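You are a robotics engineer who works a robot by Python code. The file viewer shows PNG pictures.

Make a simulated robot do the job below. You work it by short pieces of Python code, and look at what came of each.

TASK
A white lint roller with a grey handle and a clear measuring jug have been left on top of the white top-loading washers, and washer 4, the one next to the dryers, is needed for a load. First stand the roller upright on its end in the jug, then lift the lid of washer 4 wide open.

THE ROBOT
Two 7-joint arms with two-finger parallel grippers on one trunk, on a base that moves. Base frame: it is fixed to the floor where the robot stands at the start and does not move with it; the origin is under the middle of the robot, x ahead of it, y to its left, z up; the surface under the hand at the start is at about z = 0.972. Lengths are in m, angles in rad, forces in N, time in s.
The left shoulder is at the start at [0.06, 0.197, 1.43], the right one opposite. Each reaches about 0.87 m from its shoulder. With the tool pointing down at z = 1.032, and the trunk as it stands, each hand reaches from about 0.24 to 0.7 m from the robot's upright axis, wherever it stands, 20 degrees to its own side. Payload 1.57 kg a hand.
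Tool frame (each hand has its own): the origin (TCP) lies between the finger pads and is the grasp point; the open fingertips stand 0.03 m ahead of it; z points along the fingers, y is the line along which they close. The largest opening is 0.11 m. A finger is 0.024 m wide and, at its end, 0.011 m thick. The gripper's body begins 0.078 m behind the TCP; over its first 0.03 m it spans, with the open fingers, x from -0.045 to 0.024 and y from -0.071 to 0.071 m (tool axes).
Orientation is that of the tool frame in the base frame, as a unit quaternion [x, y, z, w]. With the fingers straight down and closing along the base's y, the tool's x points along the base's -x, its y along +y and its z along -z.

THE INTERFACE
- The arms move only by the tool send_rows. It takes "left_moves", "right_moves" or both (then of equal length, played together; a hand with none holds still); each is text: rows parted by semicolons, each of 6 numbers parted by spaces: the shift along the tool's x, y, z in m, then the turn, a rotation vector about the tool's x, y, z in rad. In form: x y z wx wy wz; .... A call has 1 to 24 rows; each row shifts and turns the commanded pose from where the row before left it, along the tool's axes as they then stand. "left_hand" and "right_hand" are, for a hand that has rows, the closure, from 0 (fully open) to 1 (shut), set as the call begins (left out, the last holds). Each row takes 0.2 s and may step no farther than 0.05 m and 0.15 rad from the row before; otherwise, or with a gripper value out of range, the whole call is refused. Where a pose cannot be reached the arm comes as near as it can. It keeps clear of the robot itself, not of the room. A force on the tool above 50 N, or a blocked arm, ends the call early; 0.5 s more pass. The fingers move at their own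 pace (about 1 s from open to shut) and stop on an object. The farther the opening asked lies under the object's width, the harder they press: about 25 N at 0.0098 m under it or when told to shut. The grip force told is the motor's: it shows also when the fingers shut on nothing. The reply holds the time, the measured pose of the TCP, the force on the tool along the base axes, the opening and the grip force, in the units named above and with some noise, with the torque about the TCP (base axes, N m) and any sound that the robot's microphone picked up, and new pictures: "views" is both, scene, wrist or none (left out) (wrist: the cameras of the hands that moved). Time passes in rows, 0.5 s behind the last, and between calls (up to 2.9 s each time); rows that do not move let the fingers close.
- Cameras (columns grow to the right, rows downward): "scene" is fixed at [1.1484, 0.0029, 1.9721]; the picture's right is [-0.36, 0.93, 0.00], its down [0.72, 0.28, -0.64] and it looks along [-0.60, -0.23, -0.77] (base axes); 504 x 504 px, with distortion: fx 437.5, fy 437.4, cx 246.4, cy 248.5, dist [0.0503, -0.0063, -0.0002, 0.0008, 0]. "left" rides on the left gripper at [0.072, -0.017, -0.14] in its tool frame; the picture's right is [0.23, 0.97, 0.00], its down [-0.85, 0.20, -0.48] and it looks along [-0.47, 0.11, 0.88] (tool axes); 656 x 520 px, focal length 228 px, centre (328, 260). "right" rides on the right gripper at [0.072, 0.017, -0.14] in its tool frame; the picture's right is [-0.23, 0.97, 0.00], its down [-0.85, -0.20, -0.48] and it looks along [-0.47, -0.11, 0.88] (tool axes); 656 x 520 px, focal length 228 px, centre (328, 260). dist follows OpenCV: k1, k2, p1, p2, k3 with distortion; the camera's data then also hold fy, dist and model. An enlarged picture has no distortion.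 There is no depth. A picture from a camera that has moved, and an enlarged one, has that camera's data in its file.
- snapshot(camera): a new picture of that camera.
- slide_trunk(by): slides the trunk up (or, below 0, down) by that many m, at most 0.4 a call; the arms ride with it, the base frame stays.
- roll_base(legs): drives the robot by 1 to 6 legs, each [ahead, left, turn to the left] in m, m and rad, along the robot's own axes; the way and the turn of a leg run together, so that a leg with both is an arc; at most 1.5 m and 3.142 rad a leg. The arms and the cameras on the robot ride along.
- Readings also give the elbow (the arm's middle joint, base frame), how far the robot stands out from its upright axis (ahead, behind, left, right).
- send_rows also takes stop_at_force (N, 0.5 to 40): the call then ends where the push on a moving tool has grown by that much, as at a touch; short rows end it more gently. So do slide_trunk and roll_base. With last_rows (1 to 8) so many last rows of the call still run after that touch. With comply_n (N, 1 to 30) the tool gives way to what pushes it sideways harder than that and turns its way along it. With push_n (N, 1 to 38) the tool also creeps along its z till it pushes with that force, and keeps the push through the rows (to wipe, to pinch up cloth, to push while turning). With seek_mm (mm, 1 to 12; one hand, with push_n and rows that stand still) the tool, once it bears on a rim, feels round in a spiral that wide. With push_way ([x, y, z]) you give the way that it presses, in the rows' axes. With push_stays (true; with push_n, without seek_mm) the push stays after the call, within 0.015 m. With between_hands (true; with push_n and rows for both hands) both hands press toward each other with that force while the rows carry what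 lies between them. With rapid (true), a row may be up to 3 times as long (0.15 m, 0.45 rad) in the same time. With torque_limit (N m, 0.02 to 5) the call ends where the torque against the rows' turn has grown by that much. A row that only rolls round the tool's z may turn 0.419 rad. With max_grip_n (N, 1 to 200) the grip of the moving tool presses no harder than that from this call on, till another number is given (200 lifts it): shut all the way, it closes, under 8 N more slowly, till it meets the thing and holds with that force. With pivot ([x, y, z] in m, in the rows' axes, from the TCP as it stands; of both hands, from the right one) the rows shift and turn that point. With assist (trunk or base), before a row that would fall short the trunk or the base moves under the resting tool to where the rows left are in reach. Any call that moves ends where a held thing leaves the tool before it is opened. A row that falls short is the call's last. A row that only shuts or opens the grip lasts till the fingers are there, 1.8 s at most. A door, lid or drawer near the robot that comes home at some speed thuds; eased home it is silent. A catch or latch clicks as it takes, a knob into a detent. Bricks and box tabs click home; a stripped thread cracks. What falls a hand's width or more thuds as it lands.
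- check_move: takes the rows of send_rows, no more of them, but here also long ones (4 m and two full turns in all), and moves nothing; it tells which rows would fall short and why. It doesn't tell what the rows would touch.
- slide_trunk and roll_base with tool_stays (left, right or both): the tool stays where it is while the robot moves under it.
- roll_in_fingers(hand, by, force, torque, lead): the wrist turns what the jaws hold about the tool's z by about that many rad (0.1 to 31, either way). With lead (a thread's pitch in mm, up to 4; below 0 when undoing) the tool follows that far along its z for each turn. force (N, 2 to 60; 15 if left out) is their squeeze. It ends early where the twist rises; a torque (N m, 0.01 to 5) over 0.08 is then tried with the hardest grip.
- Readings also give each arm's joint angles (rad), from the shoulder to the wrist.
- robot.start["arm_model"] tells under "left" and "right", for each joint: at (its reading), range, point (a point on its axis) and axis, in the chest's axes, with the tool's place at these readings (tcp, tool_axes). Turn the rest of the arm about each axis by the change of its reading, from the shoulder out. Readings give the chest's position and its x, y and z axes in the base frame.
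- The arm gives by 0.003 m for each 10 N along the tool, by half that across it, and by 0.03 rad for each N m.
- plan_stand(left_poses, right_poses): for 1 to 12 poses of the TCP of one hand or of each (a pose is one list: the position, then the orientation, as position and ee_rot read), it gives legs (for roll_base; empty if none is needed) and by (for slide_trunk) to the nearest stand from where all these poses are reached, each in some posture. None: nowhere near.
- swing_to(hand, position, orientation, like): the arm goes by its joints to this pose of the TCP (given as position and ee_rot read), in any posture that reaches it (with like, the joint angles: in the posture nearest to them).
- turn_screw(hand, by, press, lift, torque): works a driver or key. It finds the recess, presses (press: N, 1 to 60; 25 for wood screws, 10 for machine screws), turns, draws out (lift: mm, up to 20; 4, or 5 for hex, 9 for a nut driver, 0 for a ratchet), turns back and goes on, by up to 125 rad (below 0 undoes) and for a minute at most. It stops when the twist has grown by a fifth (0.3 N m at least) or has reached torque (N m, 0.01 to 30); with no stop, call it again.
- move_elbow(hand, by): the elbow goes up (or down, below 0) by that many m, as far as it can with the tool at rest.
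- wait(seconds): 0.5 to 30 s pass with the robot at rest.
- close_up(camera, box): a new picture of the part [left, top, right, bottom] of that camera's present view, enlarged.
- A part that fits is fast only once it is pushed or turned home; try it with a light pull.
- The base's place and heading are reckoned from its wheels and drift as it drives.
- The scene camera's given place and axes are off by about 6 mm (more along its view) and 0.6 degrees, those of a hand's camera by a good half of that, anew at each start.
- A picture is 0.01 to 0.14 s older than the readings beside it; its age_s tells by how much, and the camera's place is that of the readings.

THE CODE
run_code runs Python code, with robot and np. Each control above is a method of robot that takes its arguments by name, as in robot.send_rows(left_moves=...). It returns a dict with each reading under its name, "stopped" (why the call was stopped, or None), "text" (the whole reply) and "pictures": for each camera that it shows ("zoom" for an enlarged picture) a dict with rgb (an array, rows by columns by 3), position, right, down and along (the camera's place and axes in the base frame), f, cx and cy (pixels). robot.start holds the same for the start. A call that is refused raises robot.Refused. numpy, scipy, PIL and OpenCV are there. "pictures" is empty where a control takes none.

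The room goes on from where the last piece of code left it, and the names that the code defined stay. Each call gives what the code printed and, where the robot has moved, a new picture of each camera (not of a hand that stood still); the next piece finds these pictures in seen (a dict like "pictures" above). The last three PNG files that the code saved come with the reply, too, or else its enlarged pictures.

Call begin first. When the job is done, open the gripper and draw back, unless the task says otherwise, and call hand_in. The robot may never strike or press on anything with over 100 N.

Request:
begin()

```text
The code runs in /workdir/runs/start0.
time: 0.0
left_position: [0.4459, 0.0708, 1.5426]
left_ee_rot: [0.0, 1.0, 0.0, -0.001]
left_force: [0.3, -0.5, 0.0]
left_torque: [-0.01, 0.02, -0.02]
left_gripper_width: 0.1099
left_grip_force: 0.0
left_joint angles: [-0.302, 0.201, 0.017, 1.286, -0.003, 1.653, 0.319]
left_elbow: [0.1481, 0.1673, 1.7255]
right_position: [0.3926, -0.2211, 1.4887]
right_ee_rot: [0.001, 1.0, 0.0, -0.001]
right_force: [0.8, 1.1, 0.1]
right_torque: [-0.03, 0.03, 0.01]
right_gripper_width: 0.1098
right_grip_force: 0.1
right_joint angles: [0.047, -0.051, -0.023, 1.766, -0.002, 1.426, -0.07]
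right_elbow: [0.0795, -0.1971, 1.7423]
trunk travel left (down, up): [-0.925, 0.065]
robot x, y, heading: [-0.0003, 0.0, 0.001]
stands out: [0.491, 0.333, 0.285, 0.309]
chest position: [0.0017, -0.0003, 1.4283]
chest axes: [[1.0, 0.0, -0.0016], [0.0, 1.0, 0.0005], [0.0016, -0.0005, 1.0]]
at 0 s; pictures: scene, right, left
```

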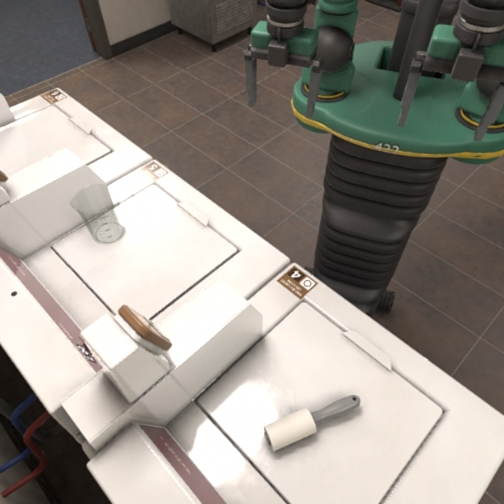

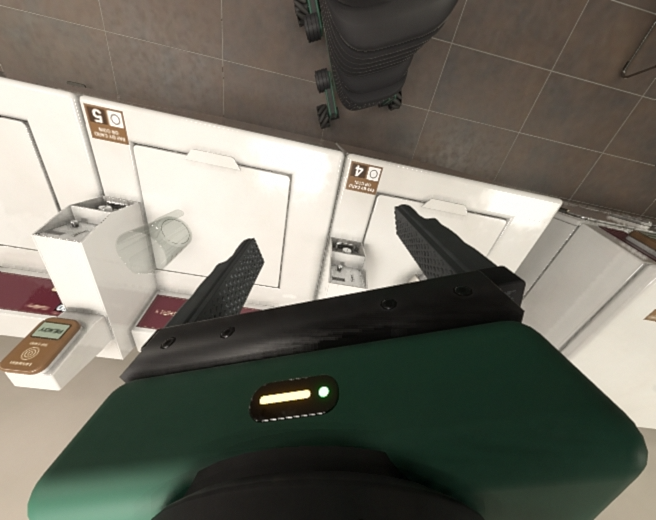

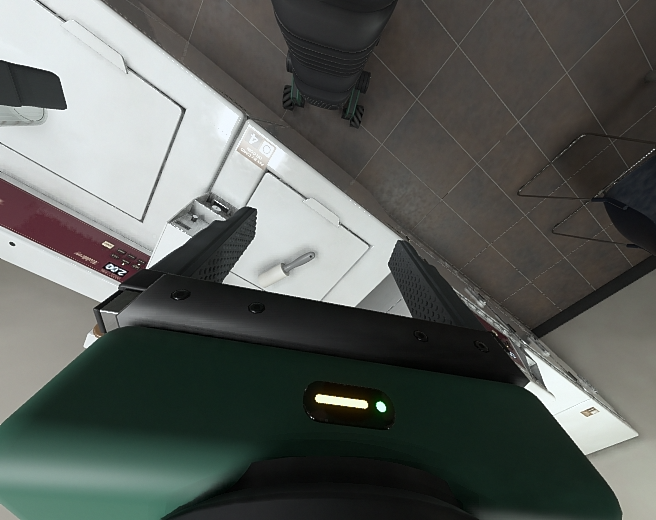

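```python
import numpy as np
from PIL import Image
S=robot.start
print(S.keys())
print(S['arm_model'])
for k,p in S['pictures'].items():
    print(k,{a:b for a,b in p.items() if a!='rgb'})
r=robot.close_up(camera='scene',box=[240,300,440,500])
r=robot.close_up(camera='scene',box=[40,150,180,290])
r=robot.close_up(camera='right',box=[70,130,260,320])
```

```text
dict_keys(['stopped', 'text', 'time', 'left_position', 'left_ee_rot', 'left_force', 'left_torque', 'left_gripper_width', 'left_grip_force', 'left_joint angles', 'left_elbow', 'right_position', 'right_ee_rot', 'right_force', 'right_torque', 'right_gripper_width', 'right_grip_force', 'right_joint angles', 'right_elbow', 'trunk travel left (down, up)', 'robot x, y, heading', 'stands out', 'chest position', 'chest axes', 'pictures', 'arm_model'])
{'left': {'at': [-0.30159, 0.20124, 0.0178, 1.28666, -0.00384, 1.65318, 0.3187], 'range': [[-2.25147, 2.25147], [-0.31416, 2.70526], [-2.56563, 2.56563], [0.03491, 2.56563], [-2.86234, 2.86234], [-2.00713, 2.00713], [-3.00197, 3.00197]], 'point': [[0.0578, 0.1978, -0.099], [0.0577, 0.1979, 0.001], [0.0753, 0.1924, 0.0923], [0.1495, 0.1686, 0.2984], [0.2403, 0.1388, 0.3421], [0.4394, 0.0731, 0.3599], [0.4396, 0.0731, 0.2899]], 'axis': [[-0.0016, 0.0005, 1.0], [0.297, 0.9549, 0.0], [-0.1892, 0.0589, -0.9802], [0.3136, 0.9495, -0.0035], [-0.9462, 0.3122, -0.0846], [0.3133, 0.9496, 0.0003], [-0.0023, 0.0005, 1.0]], 'slides': [False, False, False, False, False, False, False], 'tcp': [0.44, 0.073, 0.1169], 'tool_axes': [[-1.0, -0.0001, -0.0023], [-0.0001, 1.0, -0.0005], [0.0023, -0.0005, -1.0]]}, 'right': {'at': [0.04625, -0.05096, -0.02339, 1.76645, -0.0014, 1.42524, -0.06964], 'range': [[-2.25147, 2.25147], [-0.31416, 2.70526], [-2.56563, 2.56563], [0.03491, 2.56563], [-2.86234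, 2.86234], [-2.00713, 2.00713], [-3.00197, 3.00197]], 'point': [[0.0578, -0.1966, -0.0988], [0.0577, -0.1965, 0.0012], [0.0528, -0.1963, 0.0942], [0.0767, -0.1981, 0.3132], [0.1795, -0.2053, 0.3342], [0.3872, -0.2198, 0.3042], [0.3874, -0.2198, 0.2342]], 'axis': [[0.0016, -0.0005, -1.0], [0.0463, 0.9989, -0.0004], [-0.0525, 0.0028, 0.9986], [0.0696, 0.9976, 0.0008], [0.9874, -0.0688, -0.1426], [0.0694, 0.9976, -0.0005], [0.0023, -0.0007, -1.0]], 'slides': [False, False, False, False, False, False, False], 'tcp': [0.3878, -0.2199, 0.0612], 'tool_axes': [[-1.0, -0.0001, -0.0023], [-0.0001, 1.0, -0.0007], [0.0023, -0.0007, -1.0]]}}
scene {'position': array([1.1484, 0.0029, 1.9721]), 'right': array([-0.3631,  0.9318,  0.    ]), 'down': array([ 0.7159,  0.2789, -0.6401]), 'along': array([-0.5964, -0.2324, -0.7683]), 'f': 437.5, 'cx': 246.4, 'cy': 248.5, 'fy': 437.4, 'dist': array([ 0.0503, -0.0063, -0.0002,  0.0008,  0.    ]), 'model': 'radial', 'age_s': 0.047}
right {'position': array([ 0.3221, -0.2056,  1.6288]), 'right': array([ 2.278e-01,  9.737e-01, -6.000e-04]), 'down': array([ 0.8553, -0.1999,  0.4779]), 'along': array([ 0.4653, -0.1093, -0.8784]), 'f': 227.7, 'cx': 328.0, 'cy': 260.0, 'age_s': 0.047}
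left {'position': array([0.3752, 0.055 , 1.6842]), 'right': array([-2.267e-01,  9.739e-01,  4.000e-04]), 'down': array([0.8558, 0.1991, 0.4776]), 'along': array([ 0.465 ,  0.1086, -0.8786]), 'f': 227.7, 'cx': 328.0, 'cy': 260.0, 'age_s': 0.046}
at 0 s; pictures: 002_zoom.png, 003_zoom.png, 004_zoom.png
```

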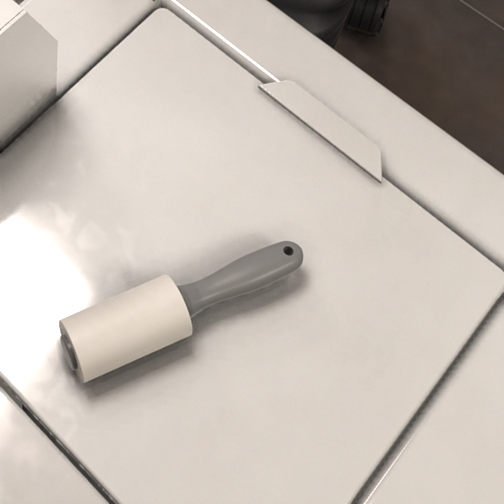

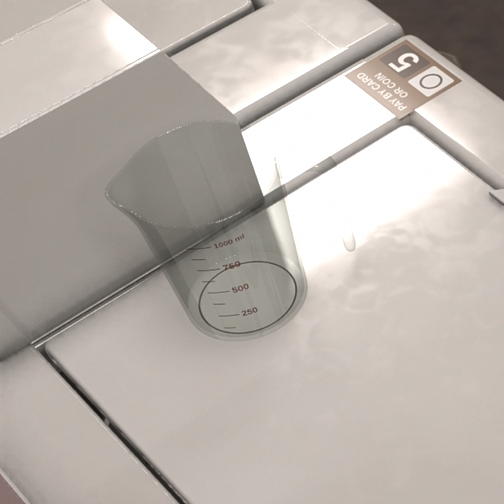

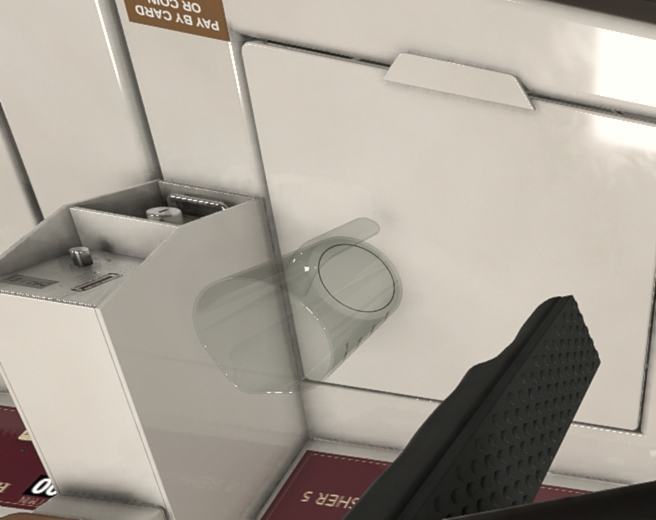

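```python
import cv2
from scipy.spatial.transform import Rotation as R
def ray(p,u,v):
    f=p['f']; fy=p.get('fy',f)
    x=(u-p['cx'])/f; y=(v-p['cy'])/fy
    if p.get('dist') is not None:
        K=np.array([[f,0,p['cx']],[0,fy,p['cy']],[0,0,1.]])
        x,y=cv2.undistortPoints(np.array([[[u,v]]],float),K,np.array(p['dist'],float))[0,0]
    d=np.array(p['along'])+x*np.array(p['right'])+y*np.array(p['down'])
    return np.array(p['position'],float),d/np.linalg.norm(d)
def onz(p,u,v,z):
    o,d=ray(p,u,v); return o+d*(z-o[2])/d[2]
def tri(*obs):
    A=np.zeros((3,3));b=np.zeros(3);rs=[]
    for p,u,v in obs:
        o,d=ray(p,u,v);M=np.eye(3)-np.outer(d,d);A+=M;b+=M@o;rs.append((o,M))
    X=np.linalg.solve(A,b)
    return X,[round(float(np.linalg.norm(M@(X-o))),4) for o,M in rs]
def proj(p,X):
    q=np.array(X,float)-np.array(p['position']);z=q@np.array(p['along'])
    x=q@np.array(p['right'])/z;y=q@np.array(p['down'])/z
    if p.get('dist') is not None:
        k1,k2,p1,p2,k3=p['dist'];r2=x*x+y*y;c=1+k1*r2+k2*r2*r2+k3*r2**3
        x,y=x*c+2*p1*x*y+p2*(r2+2*x*x),y*c+p1*(r2+2*y*y)+2*p2*x*y
    return np.array([p['cx']+p['f']*x,p['cy']+p.get('fy',p['f'])*y])
np.set_printoptions(precision=4,suppress=True)
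sc=S['pictures']['scene'];L0=S['pictures']['left'];R0=S['pictures']['right']
zR=robot.close_up(camera='scene',box=[240,300,440,500])['pictures']['zoom']
zJ=robot.close_up(camera='scene',box=[40,150,180,290])['pictures']['zoom']
zJr=robot.close_up(camera='right',box=[70,130,260,320])['pictures']['zoom']
zRl=robot.close_up(camera='left',box=[230,160,390,310])['pictures']['zoom']
print({a:b for a,b in zRl.items() if a!='rgb'})
print('jug base',tri((zJ,248,297),(zJr,356,277)))
print('lid5 corner',tri((zJ,412,124),(zJr,243,43)))
print('lid5 corner back',tri((zJ,42,348),(zJr,303,379)))
print('lid4 corners',tri((sc,304,302),(L0,268,171),(R0,377,195)),tri((sc,443,410),(L0,371,246),(R0,508,220)))
for uv in [(304,302),(443,410),(196,398),(343,334),(391,371),(289,262),(504,427)]:
    print(uv,onz(sc,*uv,0.972))
```

```text
{'position': array([0.3752, 0.055 , 1.6842]), 'right': array([-0.2267,  0.9739,  0.0004]), 'down': array([0.8558, 0.1991, 0.4776]), 'along': array([ 0.465 ,  0.1086, -0.8786]), 'f': 789.5, 'cx': 390.4, 'cy': 346.7, 'age_s': 0.046}
jug base (array([ 0.4645, -0.7156,  0.9738]), [0.0036, 0.0036])
lid5 corner (array([ 0.2316, -0.6842,  0.9848]), [0.0037, 0.0037])
lid5 corner back (array([ 0.5705, -0.8509,  0.9688]), [0.0063, 0.0063])
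lid4 corners (array([ 0.4973, -0.0951,  0.9768]), [0.0094, 0.0041, 0.0094]) (array([0.6594, 0.2739, 0.9775]), [0.0083, 0.0034, 0.0073])
(304, 302) [ 0.4907 -0.0868  0.972 ]
(443, 410) [0.6521 0.2834 0.972 ]
(196, 398) [ 0.8323 -0.2451  0.972 ]
(343, 334) [0.5471 0.0327 0.972 ]
(391, 371) [0.6022 0.1614 0.972 ]
(289, 262) [ 0.3747 -0.1661  0.972 ]
(504, 427) [0.6406 0.4077 0.972 ]
at 0 s; pictures: 006_zoom.png, 007_zoom.png, 008_zoom.png
```

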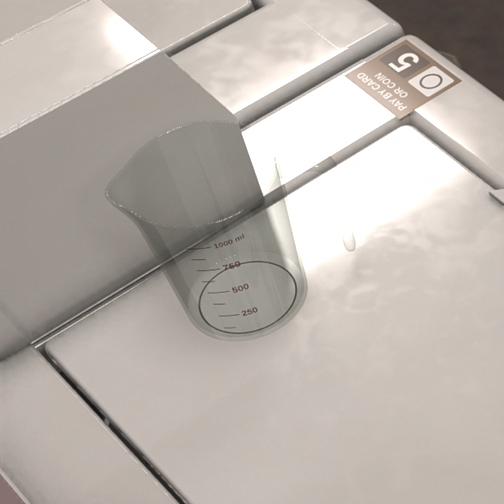

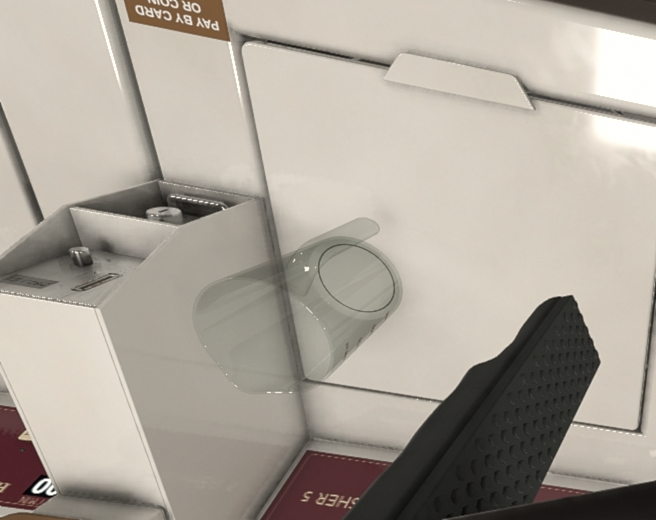

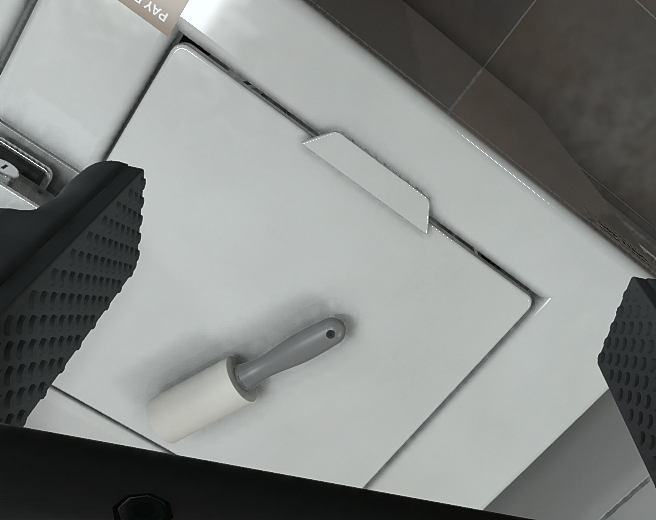

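```python
print('hole',tri((zR,288,251),(zRl,330,334)))
print('neck',tri((zR,186,299),(zRl,243,377)))
print('tab a',tri((zR,259,87),(zRl,303,143)))
print('tab b',tri((zR,381,181),(zRl,428,233)))
print('tab c',tri((zR,289,80),(zRl,337,131)))
print('tab d',tri((zR,381,152),(zRl,429,200)))
for z in (0.995,1.0):
  print(z,[onz(zR,*uv,z) for uv in [(60,322),(83,381),(170,274),(192,333),(303,250)]])
# jug rim
for z in (1.10,1.12,1.14,1.16):
    print(z,onz(zJ,186,172,z),onz(zJr,255,335,z), 'spout',onz(zJ,105,193,z),onz(zJr,245,393,z))
print('coin5 top',tri((zJ,160,54),(zJr,175,225)))
th=-0.412
n=np.array([np.cos(th),np.sin(th),0]);t=np.array([-np.sin(th),np.cos(th),0]);ez=np.array([0,0,1.])
def W(X): X=np.array(X);return np.array([X@n,X@t,X[2]])
for X in [(0.4645,-0.7156,0.97),(0.4907,-0.0868,0.97),(0.6521,0.2834,.97),(0.8323,-0.2451,.97),(0.3747,-0.1661,.97),(0.6406,0.4077,.97),(0.2316,-0.6842,.97),(.5705,-.8509,.97)]: print(W(X))
r=robot.close_up(camera='scene',box=[40,260,280,500])
r=robot.close_up(camera='right',box=[0,170,220,400])
r=robot.close_up(camera='right',box=[420,160,656,400])
```

```text
hole (array([0.7245, 0.0836, 1.0245]), [0.0056, 0.0056])
neck (array([0.7933, 0.0114, 1.0191]), [0.0071, 0.0071])
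tab a (array([0.5605, 0.025 , 0.9963]), [0.0048, 0.0048])
tab b (array([0.616 , 0.1522, 0.9961]), [0.0054, 0.0054])
tab c (array([0.5432, 0.0512, 0.9977]), [0.0042, 0.0042])
tab d (array([0.5859, 0.1466, 0.9945]), [0.0065, 0.0065])
0.995 [array([ 0.8429, -0.0761,  0.995 ]), array([ 0.8807, -0.0423,  0.995 ]), array([ 0.7693, -0.0001,  0.995 ]), array([0.8108, 0.0313, 0.995 ]), array([0.7057, 0.1041, 0.995 ])]
1.0 [array([ 0.8444, -0.0757,  1.    ]), array([ 0.882 , -0.0421,  1.    ]), array([ 0.7712, -0.0001,  1.    ]), array([0.8125, 0.0312, 1.    ]), array([0.708 , 0.1036, 1.    ])]
1.1 [ 0.4558 -0.74    1.1   ] [ 0.4682 -0.7461  1.1   ] spout [ 0.4991 -0.7857  1.1   ] [ 0.5232 -0.7957  1.1   ]
1.12 [ 0.4716 -0.723   1.12  ] [ 0.4627 -0.7256  1.12  ] spout [ 0.5139 -0.7676  1.12  ] [ 0.5156 -0.7733  1.12  ]
1.14 [ 0.4875 -0.7059  1.14  ] [ 0.4572 -0.7052  1.14  ] spout [ 0.5288 -0.7495  1.14  ] [ 0.508 -0.751  1.14 ]
1.16 [ 0.5034 -0.6889  1.16  ] [ 0.4517 -0.6847  1.16  ] spout [ 0.5437 -0.7315  1.16  ] [ 0.5004 -0.7287  1.16  ]
coin5 top (array([ 0.359 , -0.8021,  1.0944]), [0.0338, 0.0338])
[ 0.7122 -0.4697  0.97  ]
[0.4844 0.117  0.97  ]
[0.484  0.5208 0.97  ]
[0.8608 0.1087 0.97  ]
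[ 0.4099 -0.0022  0.97  ]
[0.4237 0.6301 0.97  ]
[ 0.4862 -0.5342  0.97  ]
[ 0.8635 -0.5512  0.97  ]
at 0 s; pictures: 009_zoom.png, 010_zoom.png, 011_zoom.png
```

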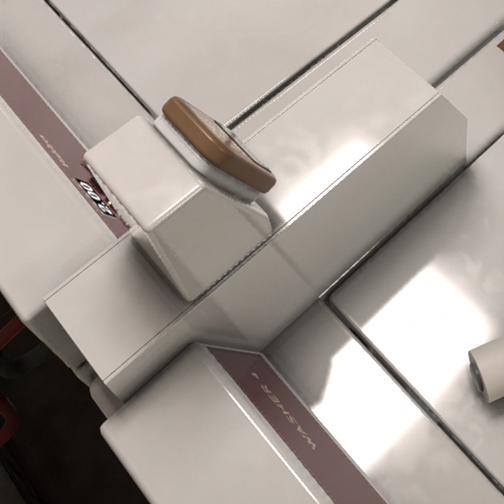

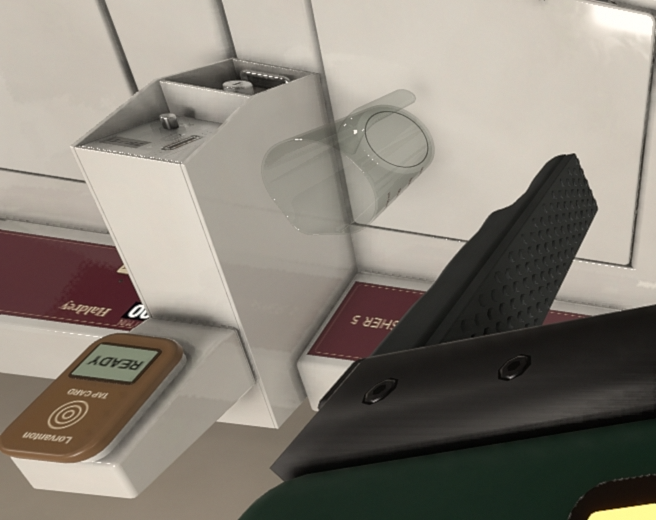

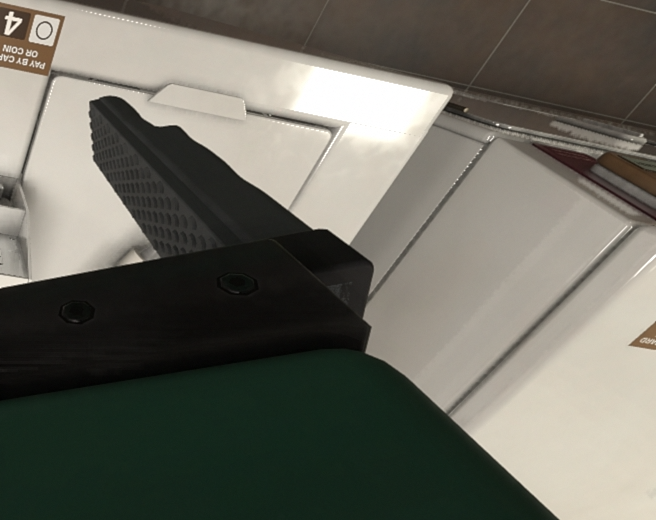

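```python
print([onz(L0,*uv,0.06) for uv in [(288,108),(356,125),(322,110)]])
print([onz(R0,*uv,0.06) for uv in [(325,128),(395,108)]])
def show(r,keys=('stopped','left_position','left_ee_rot','left_force','left_gripper_width','left_grip_force','left_joint angles','left_elbow','right_position','right_force','robot x, y, heading','stands out','chest position')):
    for k in keys:
        if k in r: print(k,':',r[k])
r=robot.roll_base(legs=[[0,0,-0.412]])
print(r['text'])
```

```text
[array([ 0.2851, -0.21  ,  0.06  ]), array([0.277 , 0.2092, 0.06  ]), array([ 0.2489, -0.0106,  0.06  ])]
[array([ 0.2766, -0.2141,  0.06  ]), array([0.2715, 0.2013, 0.06  ])]
time: 1.9
left_position: [0.4375, -0.1117, 1.5436]
left_ee_rot: [0.205, 0.979, 0.001, -0.001]
left_force: [0.0, -0.2, 0.4]
left_torque: [-0.03, -0.02, 0.01]
left_gripper_width: 0.1099
left_grip_force: 0.0
left_joint angles: [-0.302, 0.202, 0.017, 1.285, -0.003, 1.655, 0.319]
left_elbow: [0.2072, 0.0881, 1.7254]
right_position: [0.2728, -0.3592, 1.4878]
right_ee_rot: [0.204, 0.979, 0.0, -0.001]
right_force: [0.5, 0.0, 0.3]
right_torque: [-0.03, 0.02, -0.01]
right_gripper_width: 0.1098
right_grip_force: 0.0
right_joint angles: [0.047, -0.049, -0.024, 1.766, 0.0, 1.424, -0.07]
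right_elbow: [-0.0056, -0.2138, 1.7419]
trunk travel left (down, up): [-0.925, 0.065]
robot x, y, heading: [-0.0009, -0.0014, -0.411]
stands out: [0.492, 0.313, 0.294, 0.301]
chest position: [0.0037, 0.0, 1.4295]
chest axes: [[0.9158, -0.4016, -0.002], [0.4016, 0.9158, -0.0008], [0.0022, -0.0001, 1.0]]
at 2 s; pictures: scene, right, left
```

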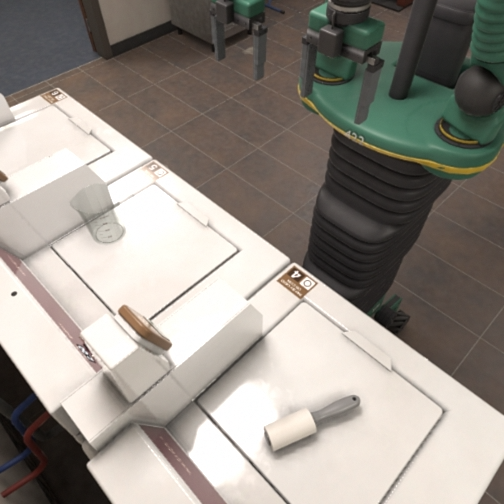

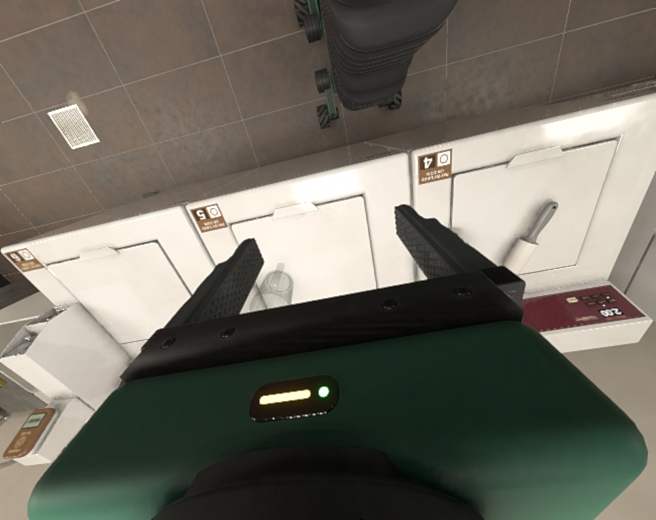

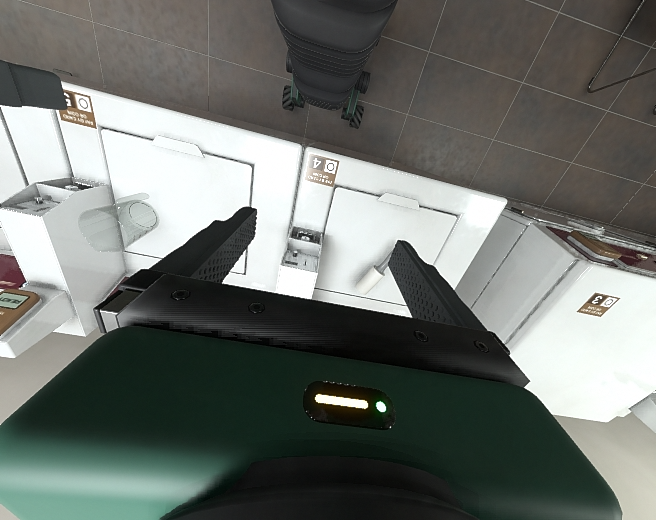

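```python
L1=seen['left'];R1=seen['right']
zJl=robot.close_up(camera='left',box=[50,150,190,270])['pictures']['zoom']
zRr=robot.close_up(camera='right',box=[460,130,640,290])['pictures']['zoom']
zE=robot.close_up(camera='scene',box=[250,395,334,479])['pictures']['zoom']
```

```text
at 2 s; pictures: 014_zoom.png, 015_zoom.png, 016_zoom.png
```

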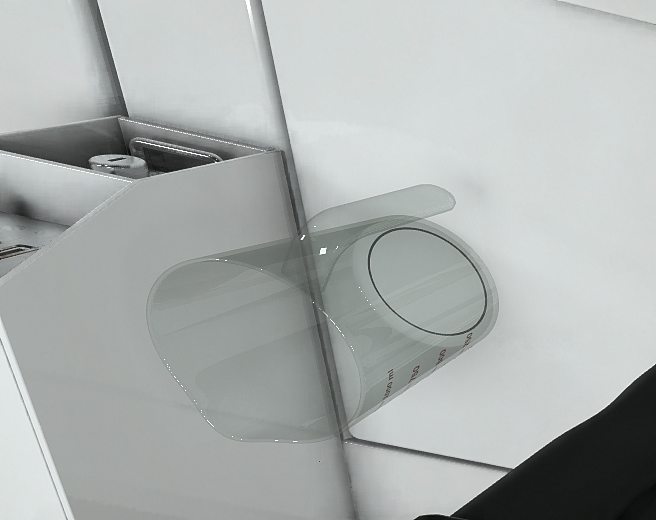

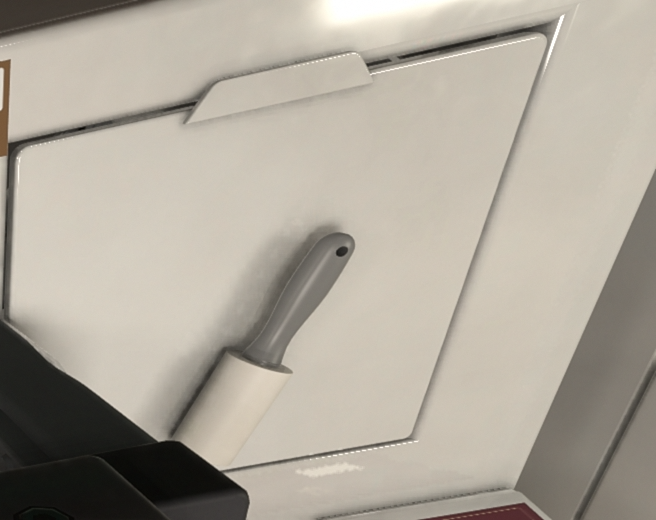

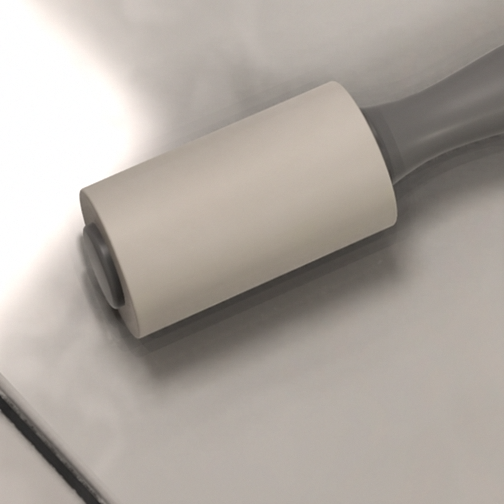

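```python
def WT(*o):
    X,e=tri(*o);return W(X),e
def B(Xw): return Xw[0]*n+Xw[1]*t+Xw[2]*ez
print('hole',WT((zRr,342,251),(zRl,330,334)),WT((zRr,342,251),(zR,288,251)))
print('tab a',WT((zRr,185,124),(zRl,303,143)))
print('tab b',WT((zRr,371,83),(zRl,428,233)))
print('tab c',WT((zRr,216,83),(zRl,337,131)))
print('tab d',WT((zRr,361,53),(zRl,429,200)))
print('lid fr',WT((zRr,16,148),(zRl,180,43)))
print('lid fl',WT((zRr,547,34),(zRl,533,302)))
print('lid bl',W(onz(zRr,412,438,0.972)))
print('jug base',WT((zJl,428,281),(zJr,356,277)),WT((zJl,428,281),(zJ,248,297)))
print('jug spout',WT((zJl,228,439),(zJr,245,393)),WT((zJl,228,439),(zJ,105,193)))
print('coin front top',W(onz(zJl,280,150,1.10)), W(onz(zJl,280,150,1.05)))
AM=S['arm_model']
def fk(hand,q,full=False):
    m=AM[hand];Rm=np.eye(3);p=np.zeros(3);pts=[]
    for i in range(7):
        a=np.array(m['axis'][i]);a=a/np.linalg.norm(a);c=np.array(m['point'][i])
        pts.append(Rm@c+p)
        Ri=R.from_rotvec(a*(q[i]-m['at'][i])).as_matrix()
        p=Rm@(c-Ri@c)+p;Rm=Rm@Ri
    X=Rm@np.array(m['tcp'])+p;Rt=Rm@np.array(m['tool_axes']).T
    return (X,Rt,pts) if full else (X,Rt)
from scipy.optimize import least_squares
def ik(hand,X,Rt,q0,w=0.02):
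    rg=np.array(AM[hand]['range']);q0=np.clip(q0,rg[:,0]+0.021,rg[:,1]-0.021)
    def res(q):
        x,r=fk(hand,q);return np.r_[(x-X)*10,R.from_matrix(r@Rt.T).as_rotvec()*2,w*(q-q0)]
    s=least_squares(res,q0,bounds=(rg[:,0]+0.02,rg[:,1]-0.02))
    return s.x,np.linalg.norm(res(s.x)[:6])
def toolR(z,x):
    z=np.array(z,float);z/=np.linalg.norm(z);x=np.array(x,float);x=x-z*(x@z);x/=np.linalg.norm(x)
    return np.c_[x,np.cross(z,x),z]
RW=np.c_[n,t,ez]
# pick pose in W (chest at W origin)
hd=np.radians(-22);d=np.array([np.cos(hd),np.sin(hd),0])
a=np.radians(45)
Rp=toolR(d*np.sin(a)-ez*np.cos(a),ez)
for zc in (1.43,1.3,1.2,1.1):
  for q7 in (2.5,-2.5):
    q,e=ik('left',np.array([0.64,0.36,0.995-zc]),Rp,np.array([0.3,0.5,0,1.5,0,0.8,q7]))
    print(zc,q,round(e,4),fk('left',q,1)[2][3])
```

```text
hole (array([0.6361, 0.3656, 1.0062]), [0.0042, 0.0042]) (array([0.6264, 0.3666, 1.0093]), [0.006, 0.006])
tab a (array([0.5079, 0.2443, 0.9721]), [0.0035, 0.0035])
tab b (array([0.5089, 0.3874, 0.9708]), [0.003, 0.003])
tab c (array([0.4802, 0.2625, 0.9748]), [0.0035, 0.0035])
tab d (array([0.481 , 0.3661, 0.9799]), [0.0027, 0.0027])
lid fr (array([0.4999, 0.1127, 0.9639]), [0.0054, 0.0054])
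lid fl (array([0.5038, 0.5178, 0.9668]), [0.0038, 0.0038])
lid bl [0.8727 0.5101 0.972 ]
jug base (array([ 0.7571, -0.5236,  0.8982]), [0.0037, 0.0037]) (array([ 0.7163, -0.4566,  0.9869]), [0.0028, 0.0028])
jug spout (array([ 0.826 , -0.5495,  1.0682]), [0.0023, 0.0023]) (array([ 0.7816, -0.4877,  1.1309]), [0.0016, 0.0016])
coin front top [ 0.5999 -0.4468  1.1   ] [ 0.619  -0.4899  1.05  ]
1.43 [ 0.9944  1.6874  0.8235  1.2272 -0.2661  0.1299  1.8811] 0.0009 [ 0.2462  0.44   -0.0589]
1.43 [ 0.4404  1.4648 -0.0786  1.228  -1.3335 -0.6338 -2.4706] 0.0011 [ 0.3393  0.3336 -0.0009]
1.3 [ 1.0276  1.3014  0.7965  1.52   -0.1688  0.1336  2.0417] 0.0007 [0.2375 0.4467 0.0599]
1.3 [ 0.4528  1.0871 -0.0545  1.521  -1.4854 -0.6082 -2.3331] 0.0012 [0.3187 0.3272 0.1144]
1.2 [1.0383 1.0333 0.8056 1.6088 0.0249 0.2388 2.0333] 0.0007 [0.2213 0.4256 0.1391]
1.2 [ 0.3621  0.849  -0.1799  1.6099 -1.6473 -0.681  -2.0725] 0.0012 [0.2947 0.2947 0.1803]
1.1 [0.9785 0.7599 0.7082 1.5921 0.3372 0.4307 1.9368] 0.0007 [0.2068 0.3788 0.2078]
1.1 [ 0.2359  0.6694 -0.3585  1.5934 -1.8275 -0.8037 -1.7837] 0.0013 [0.2672 0.2612 0.2242]
at 2 s; pictures: none, as the robot has not moved
```

```python
last={}
def upd(r):
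    last.update({k:v for k,v in r.items() if k not in('pictures',)});return r
upd(r)
def pose(hand):
    return W(last[hand+'_position']), RW.T@R.from_quat(last[hand+'_ee_rot']).as_matrix()
def rep(r,hand='left'):
    X,Rt=pose(hand)
    print('stop:',r.get('stopped'),'| W pos',X,'z',Rt[:,2],'x',Rt[:,0],'| F',W(r[hand+'_force']),'T',W(r[hand+'_torque']),'w',r[hand+'_gripper_width'],'g',r[hand+'_grip_force'])
    print('   q',r[hand+'_joint angles'],'elbow',W(r[hand+'_elbow']),'chest',W(r['chest position']))
    known=('time','left_','right_','trunk travel','robot x','stands out','chest ')
    for l in r['text'].split('\n'):
        if not l.startswith(known): print('   >',l)
def swing(hand,X,Rt,like=None):
    kw=dict(hand=hand,position=[float(v) for v in B(X)],orientation=[float(v) for v in R.from_matrix(RW@Rt).as_quat()])
    if like is not None: kw['like']=[float(v) for v in like]
    r=upd(robot.swing_to(**kw));rep(r,hand);return r
def rows_for(X0,R0_,way,step=0.03,astep=0.1):
    rows=[];X=X0.copy();Rc=R0_.copy()
    for Xt,Rt in way:
        Xt=np.array(Xt,float)
        w=R.from_matrix(Rc.T@Rt).as_rotvec()
        k=max(1,int(np.ceil(max(np.linalg.norm(Xt-X)/step,np.linalg.norm(w)/astep))))
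        dX=(Xt-X)/k
        for i in range(k):
            rows.append(np.r_[Rc.T@dX,w/k]);X=X+dX;Rc=Rc@R.from_rotvec(w/k).as_matrix()
    return rows
def txt(rows): return '; '.join(' '.join('%.5f'%v for v in r_) for r_ in rows)
def go(hand,way,step=0.03,astep=0.1,grip=None,still=0,**kw):
    X0,R0_=pose(hand);rows=rows_for(X0,R0_,way,step,astep)+[np.zeros(6)]*still
    for i in range(0,len(rows),24):
        k=dict(kw);k[hand+'_moves']=txt(rows[i:i+24])
        if grip is not None:k[hand+'_hand']=grip
        r=upd(robot.send_rows(**k))
        if r['stopped']:break
    rep(r,hand);return r
def chk(hand,way):
    X0,R0_=pose(hand);rows=rows_for(X0,R0_,way,1,1)
    r=robot.check_move(**{hand+'_moves':txt(rows)});print(r['text'])
Xv=np.array([0.56,0.39,1.14])
q,e=ik('left',Xv-np.array([0,0,1.43]),Rp,np.array([0.8,1.2,0.6,1.5,0,0.3,2.0]));print(q,e)
r=swing('left',Xv,Rp,q)
```

```text
[ 1.2869  1.2185  0.8407  1.7835 -0.0853  0.1038  1.846 ] 0.0002599587391527485
stop: None | W pos [0.5599 0.3908 1.1405] z [ 0.6541 -0.2689 -0.707 ] x [ 0.6553 -0.2655  0.7072] | F [ 1.0711  0.7955 -1.    ] T [-0.0407 -0.0069  0.    ] w 0.1099 g 0.1
   q [1.302, 1.21, 0.845, 1.801, -0.061, 0.105, 1.817] elbow [0.167  0.4802 1.518 ] chest [0.0015 0.002  1.4297]
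at 5 s; pictures: scene, left
```

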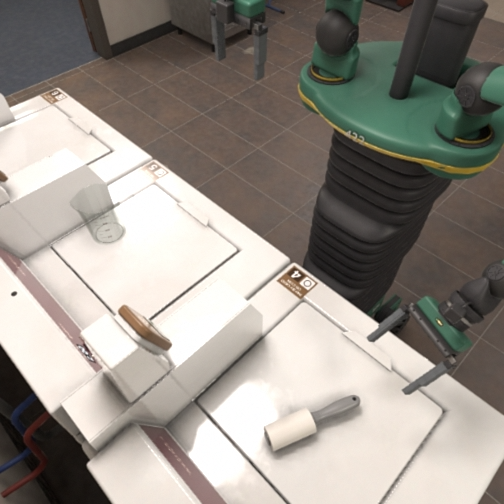

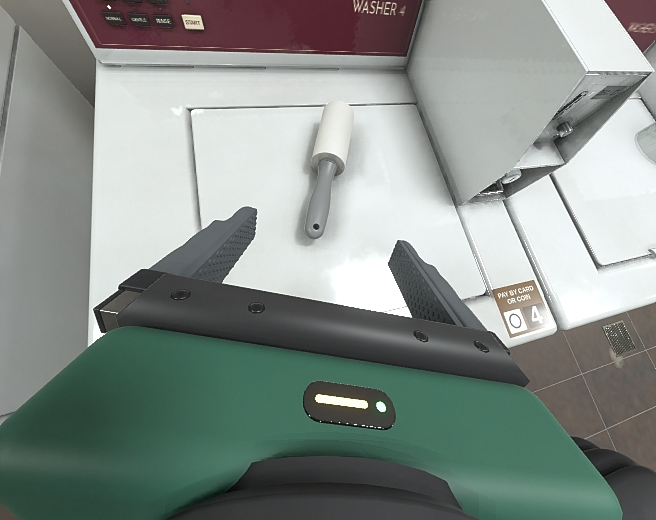

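```python
L2=seen['left']
A1=robot.close_up(camera='left',box=[230,90,430,250])['pictures']['zoom']
r=go('left',[(np.array([0.60,0.26,1.12]),Rp)],views='wrist')
L3=r['pictures']['left']
c=proj(L3,B([0.71,0.33,1.0]));print(c)
A2=robot.close_up(camera='left',box=[int(c[0]-110),int(c[1]-80),int(c[0]+110),int(c[1]+100)])['pictures']['zoom']
```

```text
stop: None | W pos [0.6008 0.2585 1.1201] z [ 0.6584 -0.261  -0.706 ] x [ 0.6555 -0.2622  0.7082] | F [-0.7846 -0.452  -0.6   ] T [0.   0.   0.02] w 0.1099 g 0.0
   q [0.962, 1.192, 0.773, 1.894, 0.024, -0.216, 1.972] elbow [0.249  0.4294 1.5211] chest [0.0034 0.0024 1.428 ]
   > left joints allow a turn about the tool's z of: [6.283, -2.967]
[240.181 209.919]
at 8 s; pictures: scene, left, 019_zoom.png, 021_zoom.png
```

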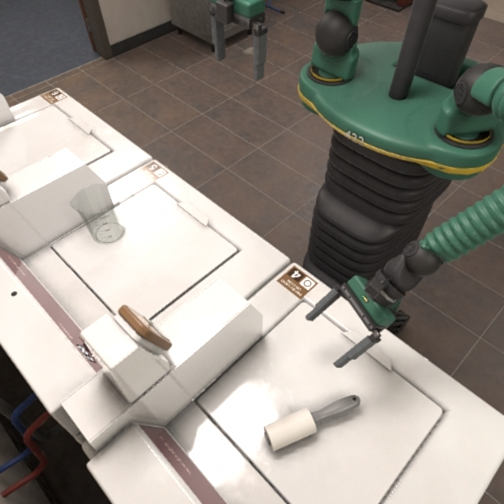

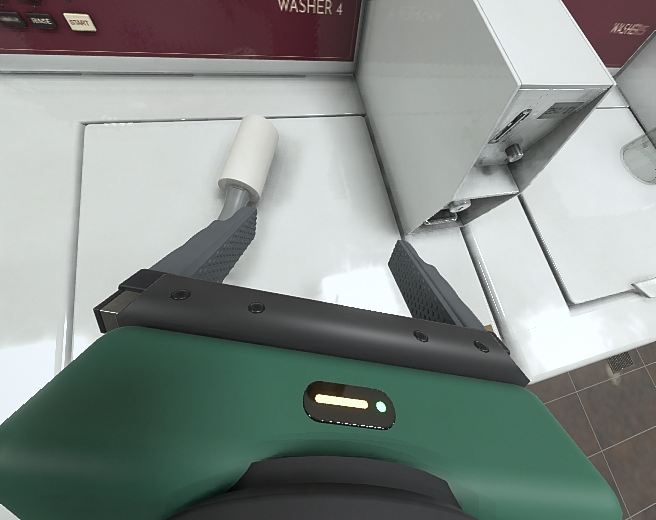

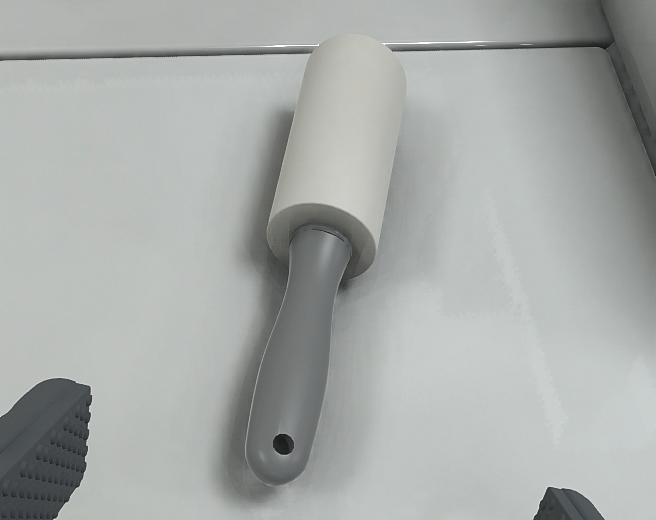

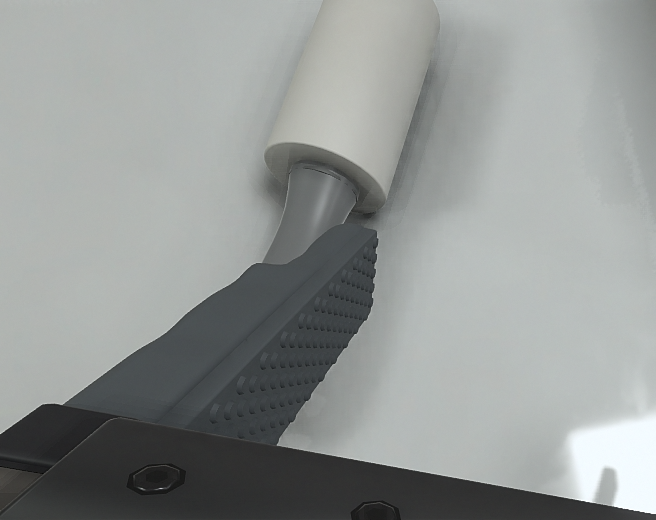

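```python
r=go('left',[(np.array([0.44,0.28,1.07]),Rp)],views='wrist')
L4=r['pictures']['left']
c=proj(L4,B([0.69,0.33,1.0]));print(c)
A3=robot.close_up(camera='left',box=[int(c[0]-100),int(c[1]-70),int(c[0]+100),int(c[1]+90)])['pictures']['zoom']
c=proj(L4,B([0.49,0.315,0.975]));print(c)
A4=robot.close_up(camera='left',box=[int(c[0]-110),int(c[1]-80),int(c[0]+110),int(c[1]+80)])['pictures']['zoom']
```

```text
stop: None | W pos [0.4397 0.2819 1.0695] z [ 0.657  -0.2612 -0.7072] x [ 0.6568 -0.2624  0.707 ] | F [-0.1486  0.5898 -0.4   ] T [0.0052 0.0132 0.02  ] w 0.1099 g 0.0
   q [1.395, 1.337, 0.703, 2.285, -0.26, -0.421, 1.801] elbow [0.1361 0.4929 1.4767] chest [0.0024 0.0012 1.4278]
   > left joints allow a turn about the tool's z of: [6.283, -3.142]
[236.4513  82.5986]
[276.7628 243.8808]
at 9 s; pictures: scene, left, 024_zoom.png, 025_zoom.png
```

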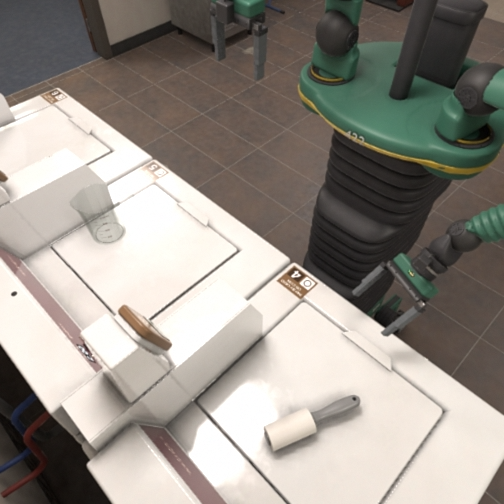

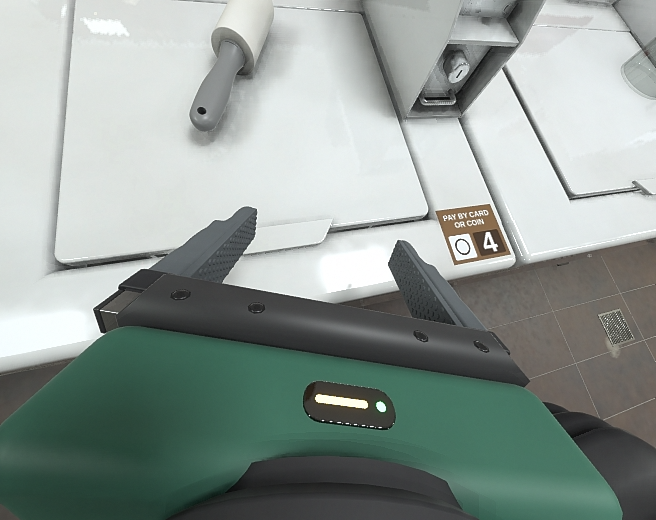

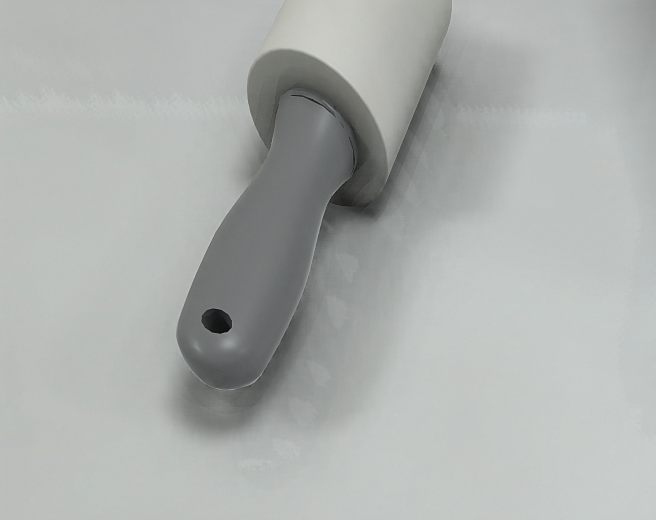

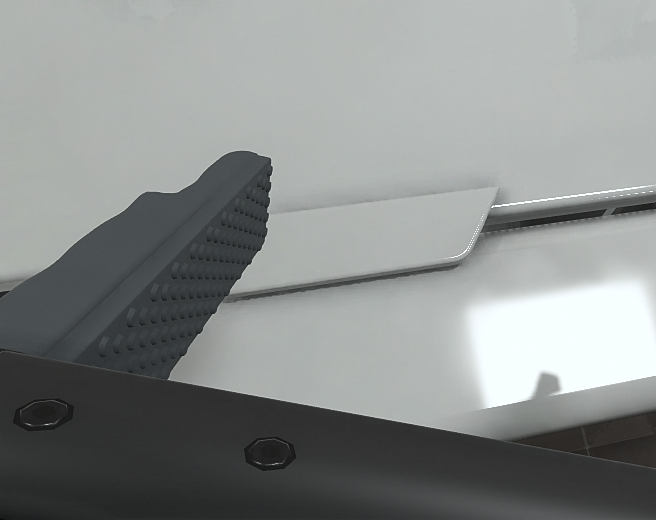

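```python
print('hole',WT((A1,283,444),(A3,217,321)))
print('lid bl',WT((L2,191,109),(L3,84,124)))
print('lid br',WT((A1,604,47),(L3,364,116),(L4,361,12)))
print('lid fr',WT((L4,428,217),(L2,487,296)))
# fit near-end circle of head + silhouettes
circ=[(A1,[(267,232),(275,212),(295,204),(315,203),(340,209),(362,223),(376,248),(370,268),(352,278),(274,255)]),
      (A2,[(265,157),(272,146),(292,142),(325,149),(360,168),(383,192),(384,205),(370,212),(275,177)]),
      (A3,[(247,90),(254,62),(280,49),(315,59),(352,89),(378,128),(387,165),(378,197),(355,206),(258,134)])]
sil=[(A1,[(280,170),(293,115),(304,72),(407,90),(397,145),(386,200)]),(A2,[(279,112),(300,57),(320,5),(433,50),(412,120),(395,178)]),(A3,[(264,40),(282,5),(437,62),(410,120)])]
far=[(A1,[(312,52),(330,38),(352,34),(378,41),(398,58)])]
def res(p):
    C=p[:3];dd=np.array([np.cos(p[3])*np.cos(p[4]),np.sin(p[3])*np.cos(p[4]),np.sin(p[4])]);rad=p[5];o_=[]
    for pts,off in((circ,0),(far,p[6])):
      for pic,uv in pts:
        for u,v in uv:
            o,dr=ray(pic,u,v);o=W(o);dr=W(dr);Cc=C+off*dd;s=((Cc-o)@dd)/(dr@dd);o_.append(np.linalg.norm(o+s*dr-Cc)-rad)
    for pic,uv in sil:
        for u,v in uv:
            o,dr=ray(pic,u,v);o=W(o);dr=W(dr);m=np.cross(dr,dd);o_.append(abs((C-o)@m)/np.linalg.norm(m)-rad)
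    return np.array(o_)
s=least_squares(res,[0.73,0.32,1.0,-0.38,0,0.026,0.1]);print(s.x,np.degrees(s.x[3:5]),np.abs(s.fun).max())
```

```text
hole (array([0.6367, 0.3681, 1.0116]), [0.0005, 0.0005])
lid bl (array([0.8718, 0.5136, 0.9806]), [0.0004, 0.0004])
lid br (array([0.874 , 0.1145, 0.9758]), [0.0009, 0.0015, 0.0008])
lid fr (array([0.4959, 0.1215, 0.9776]), [0.0011, 0.0011])
[ 0.7353  0.3281  1.0014 -0.4084  0.0145  0.0259  0.0979] [-23.3984   0.8315] 0.001231203822499173
at 9 s; pictures: none, as the robot has not moved
```

```python
hd=np.radians(-22.8);d=np.array([np.cos(hd),np.sin(hd),0])
Rp=toolR(d*np.sin(a)-ez*np.cos(a),ez)
Cn=np.array([0.7353,0.3277,1.0014])
G=Cn-0.093*d;G[2]=1.010;print(G)
r=go('left',[(np.array([0.52,0.36,1.10]),Rp),(G+np.array([0,0,0.05])-0.01*d,Rp)],grip=0.4,views='both')
p=r['pictures']['left']
A5=robot.close_up(camera='left',box=[230,110,430,290])['pictures']['zoom']
print(proj(A5,B([0.6367,0.3681,1.0116])))
```

```text
[0.6496 0.3637 1.01  ]
stop: None | W pos [0.6406 0.3674 1.058 ] z [ 0.6453 -0.2799 -0.7108] x [ 0.6549 -0.2762  0.7034] | F [-0.3265 -0.2518  0.3   ] T [-0.0172  0.0143 -0.01  ] w 0.0668 g 0.1
   q [1.031, 1.478, 0.794, 1.396, -0.12, 0.148, 1.852] elbow [0.2437 0.4508 1.4341] chest [0.0046 0.0016 1.428 ]
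   > left joints allow a turn about the tool's z of: [5.76, -2.269]
[299.6059 476.4811]
at 12 s; pictures: scene, left, 028_zoom.png
```

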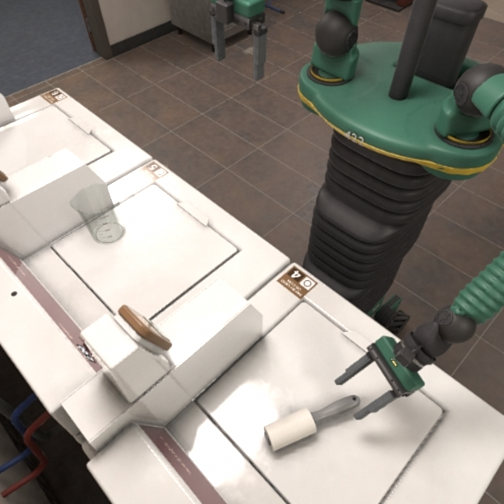

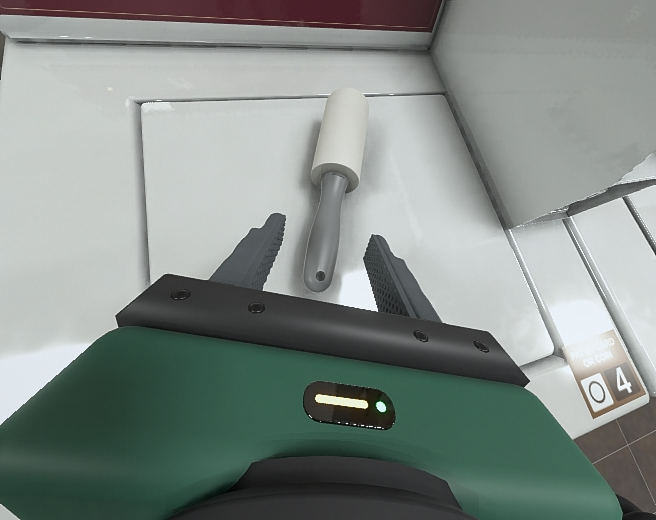

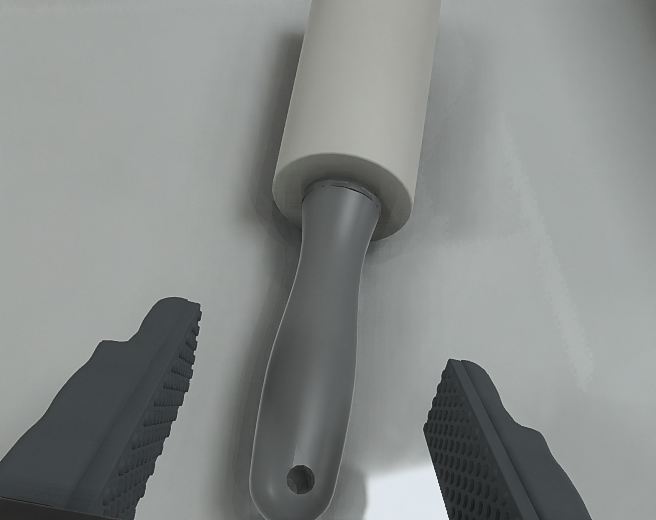

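```python
r=go('left',[(G,Rp)],step=0.01,stop_at_force=6,views='wrist')
Gp=r['pictures']['left']
if not r['stopped']:
    r=go('left',[],still=6,grip=1.0,views='wrist')
    Xg,Rg=pose('left')
    Hp=r['pictures']['left']
```

```text
stop: None | W pos [0.6489 0.3625 1.01  ] z [ 0.6512 -0.2718 -0.7086] x [ 0.654  -0.2728  0.7056] | F [ 0.0801 -0.1833  0.7   ] T [-0.0458 -0.02    0.04  ] w 0.0668 g 0.0
   q [0.983, 1.627, 0.803, 1.246, -0.131, 0.148, 1.792] elbow [0.2538 0.4392 1.3886] chest [0.004  0.0015 1.428 ]
   > left joints allow a turn about the tool's z of: [5.585, -2.269]
stop: None | W pos [0.649  0.3629 1.01  ] z [ 0.6536 -0.2742 -0.7054] x [ 0.6501 -0.2737  0.7088] | F [-0.4297 -0.5152 -0.2   ] T [-0.0367 -0.016  -0.02  ] w 0.0297 g 24.5
   q [0.984, 1.628, 0.805, 1.244, -0.133, 0.147, 1.789] elbow [0.2538 0.4392 1.3886] chest [0.0027 0.0028 1.4287]
   > left joints allow a turn about the tool's z of: [5.585, -2.269]
at 16 s; pictures: scene, left
```

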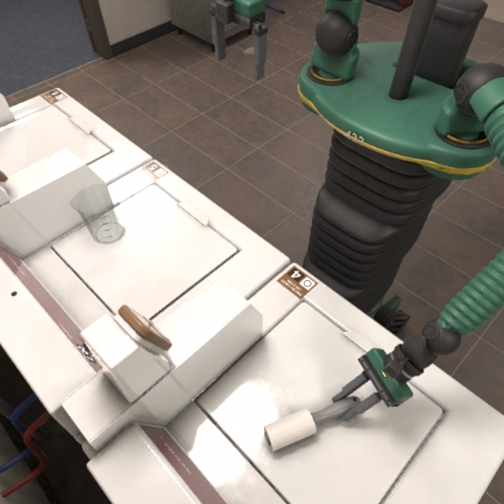

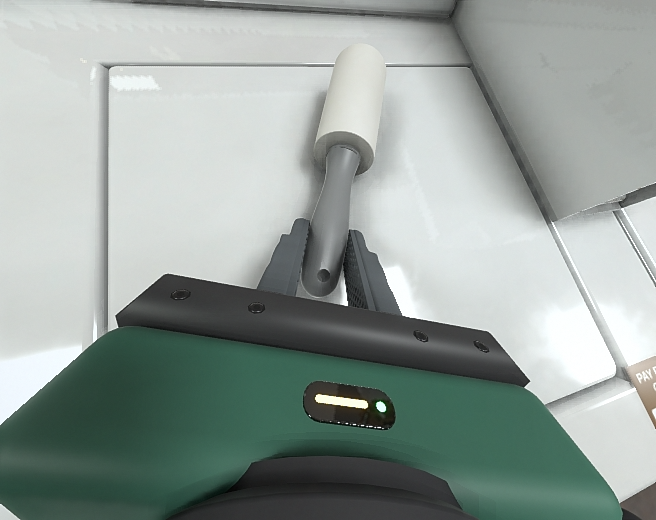

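```python
H0=robot.close_up(camera='left',box=[250,30,450,190])['pictures']['zoom']
r=go('left',[(G+np.array([0,0,0.06]),Rp)],step=0.012,views='wrist')
H1=robot.close_up(camera='left',box=[250,30,450,190])['pictures']['zoom']
```

```text
stop: None | W pos [0.6495 0.3644 1.0725] z [ 0.6511 -0.2689 -0.7098] x [ 0.6539 -0.2761  0.7044] | F [-0.1833 -0.0801 -1.7   ] T [ 0.0871  0.1254 -0.01  ] w 0.0297 g 24.7
   q [0.995, 1.435, 0.775, 1.4, -0.063, 0.138, 1.854] elbow [0.2518 0.4464 1.4443] chest [0.0027 0.0028 1.4287]
   > left joints allow a turn about the tool's z of: [5.76, -2.094]
at 18 s; pictures: scene, left, 033_zoom.png, 035_zoom.png
```

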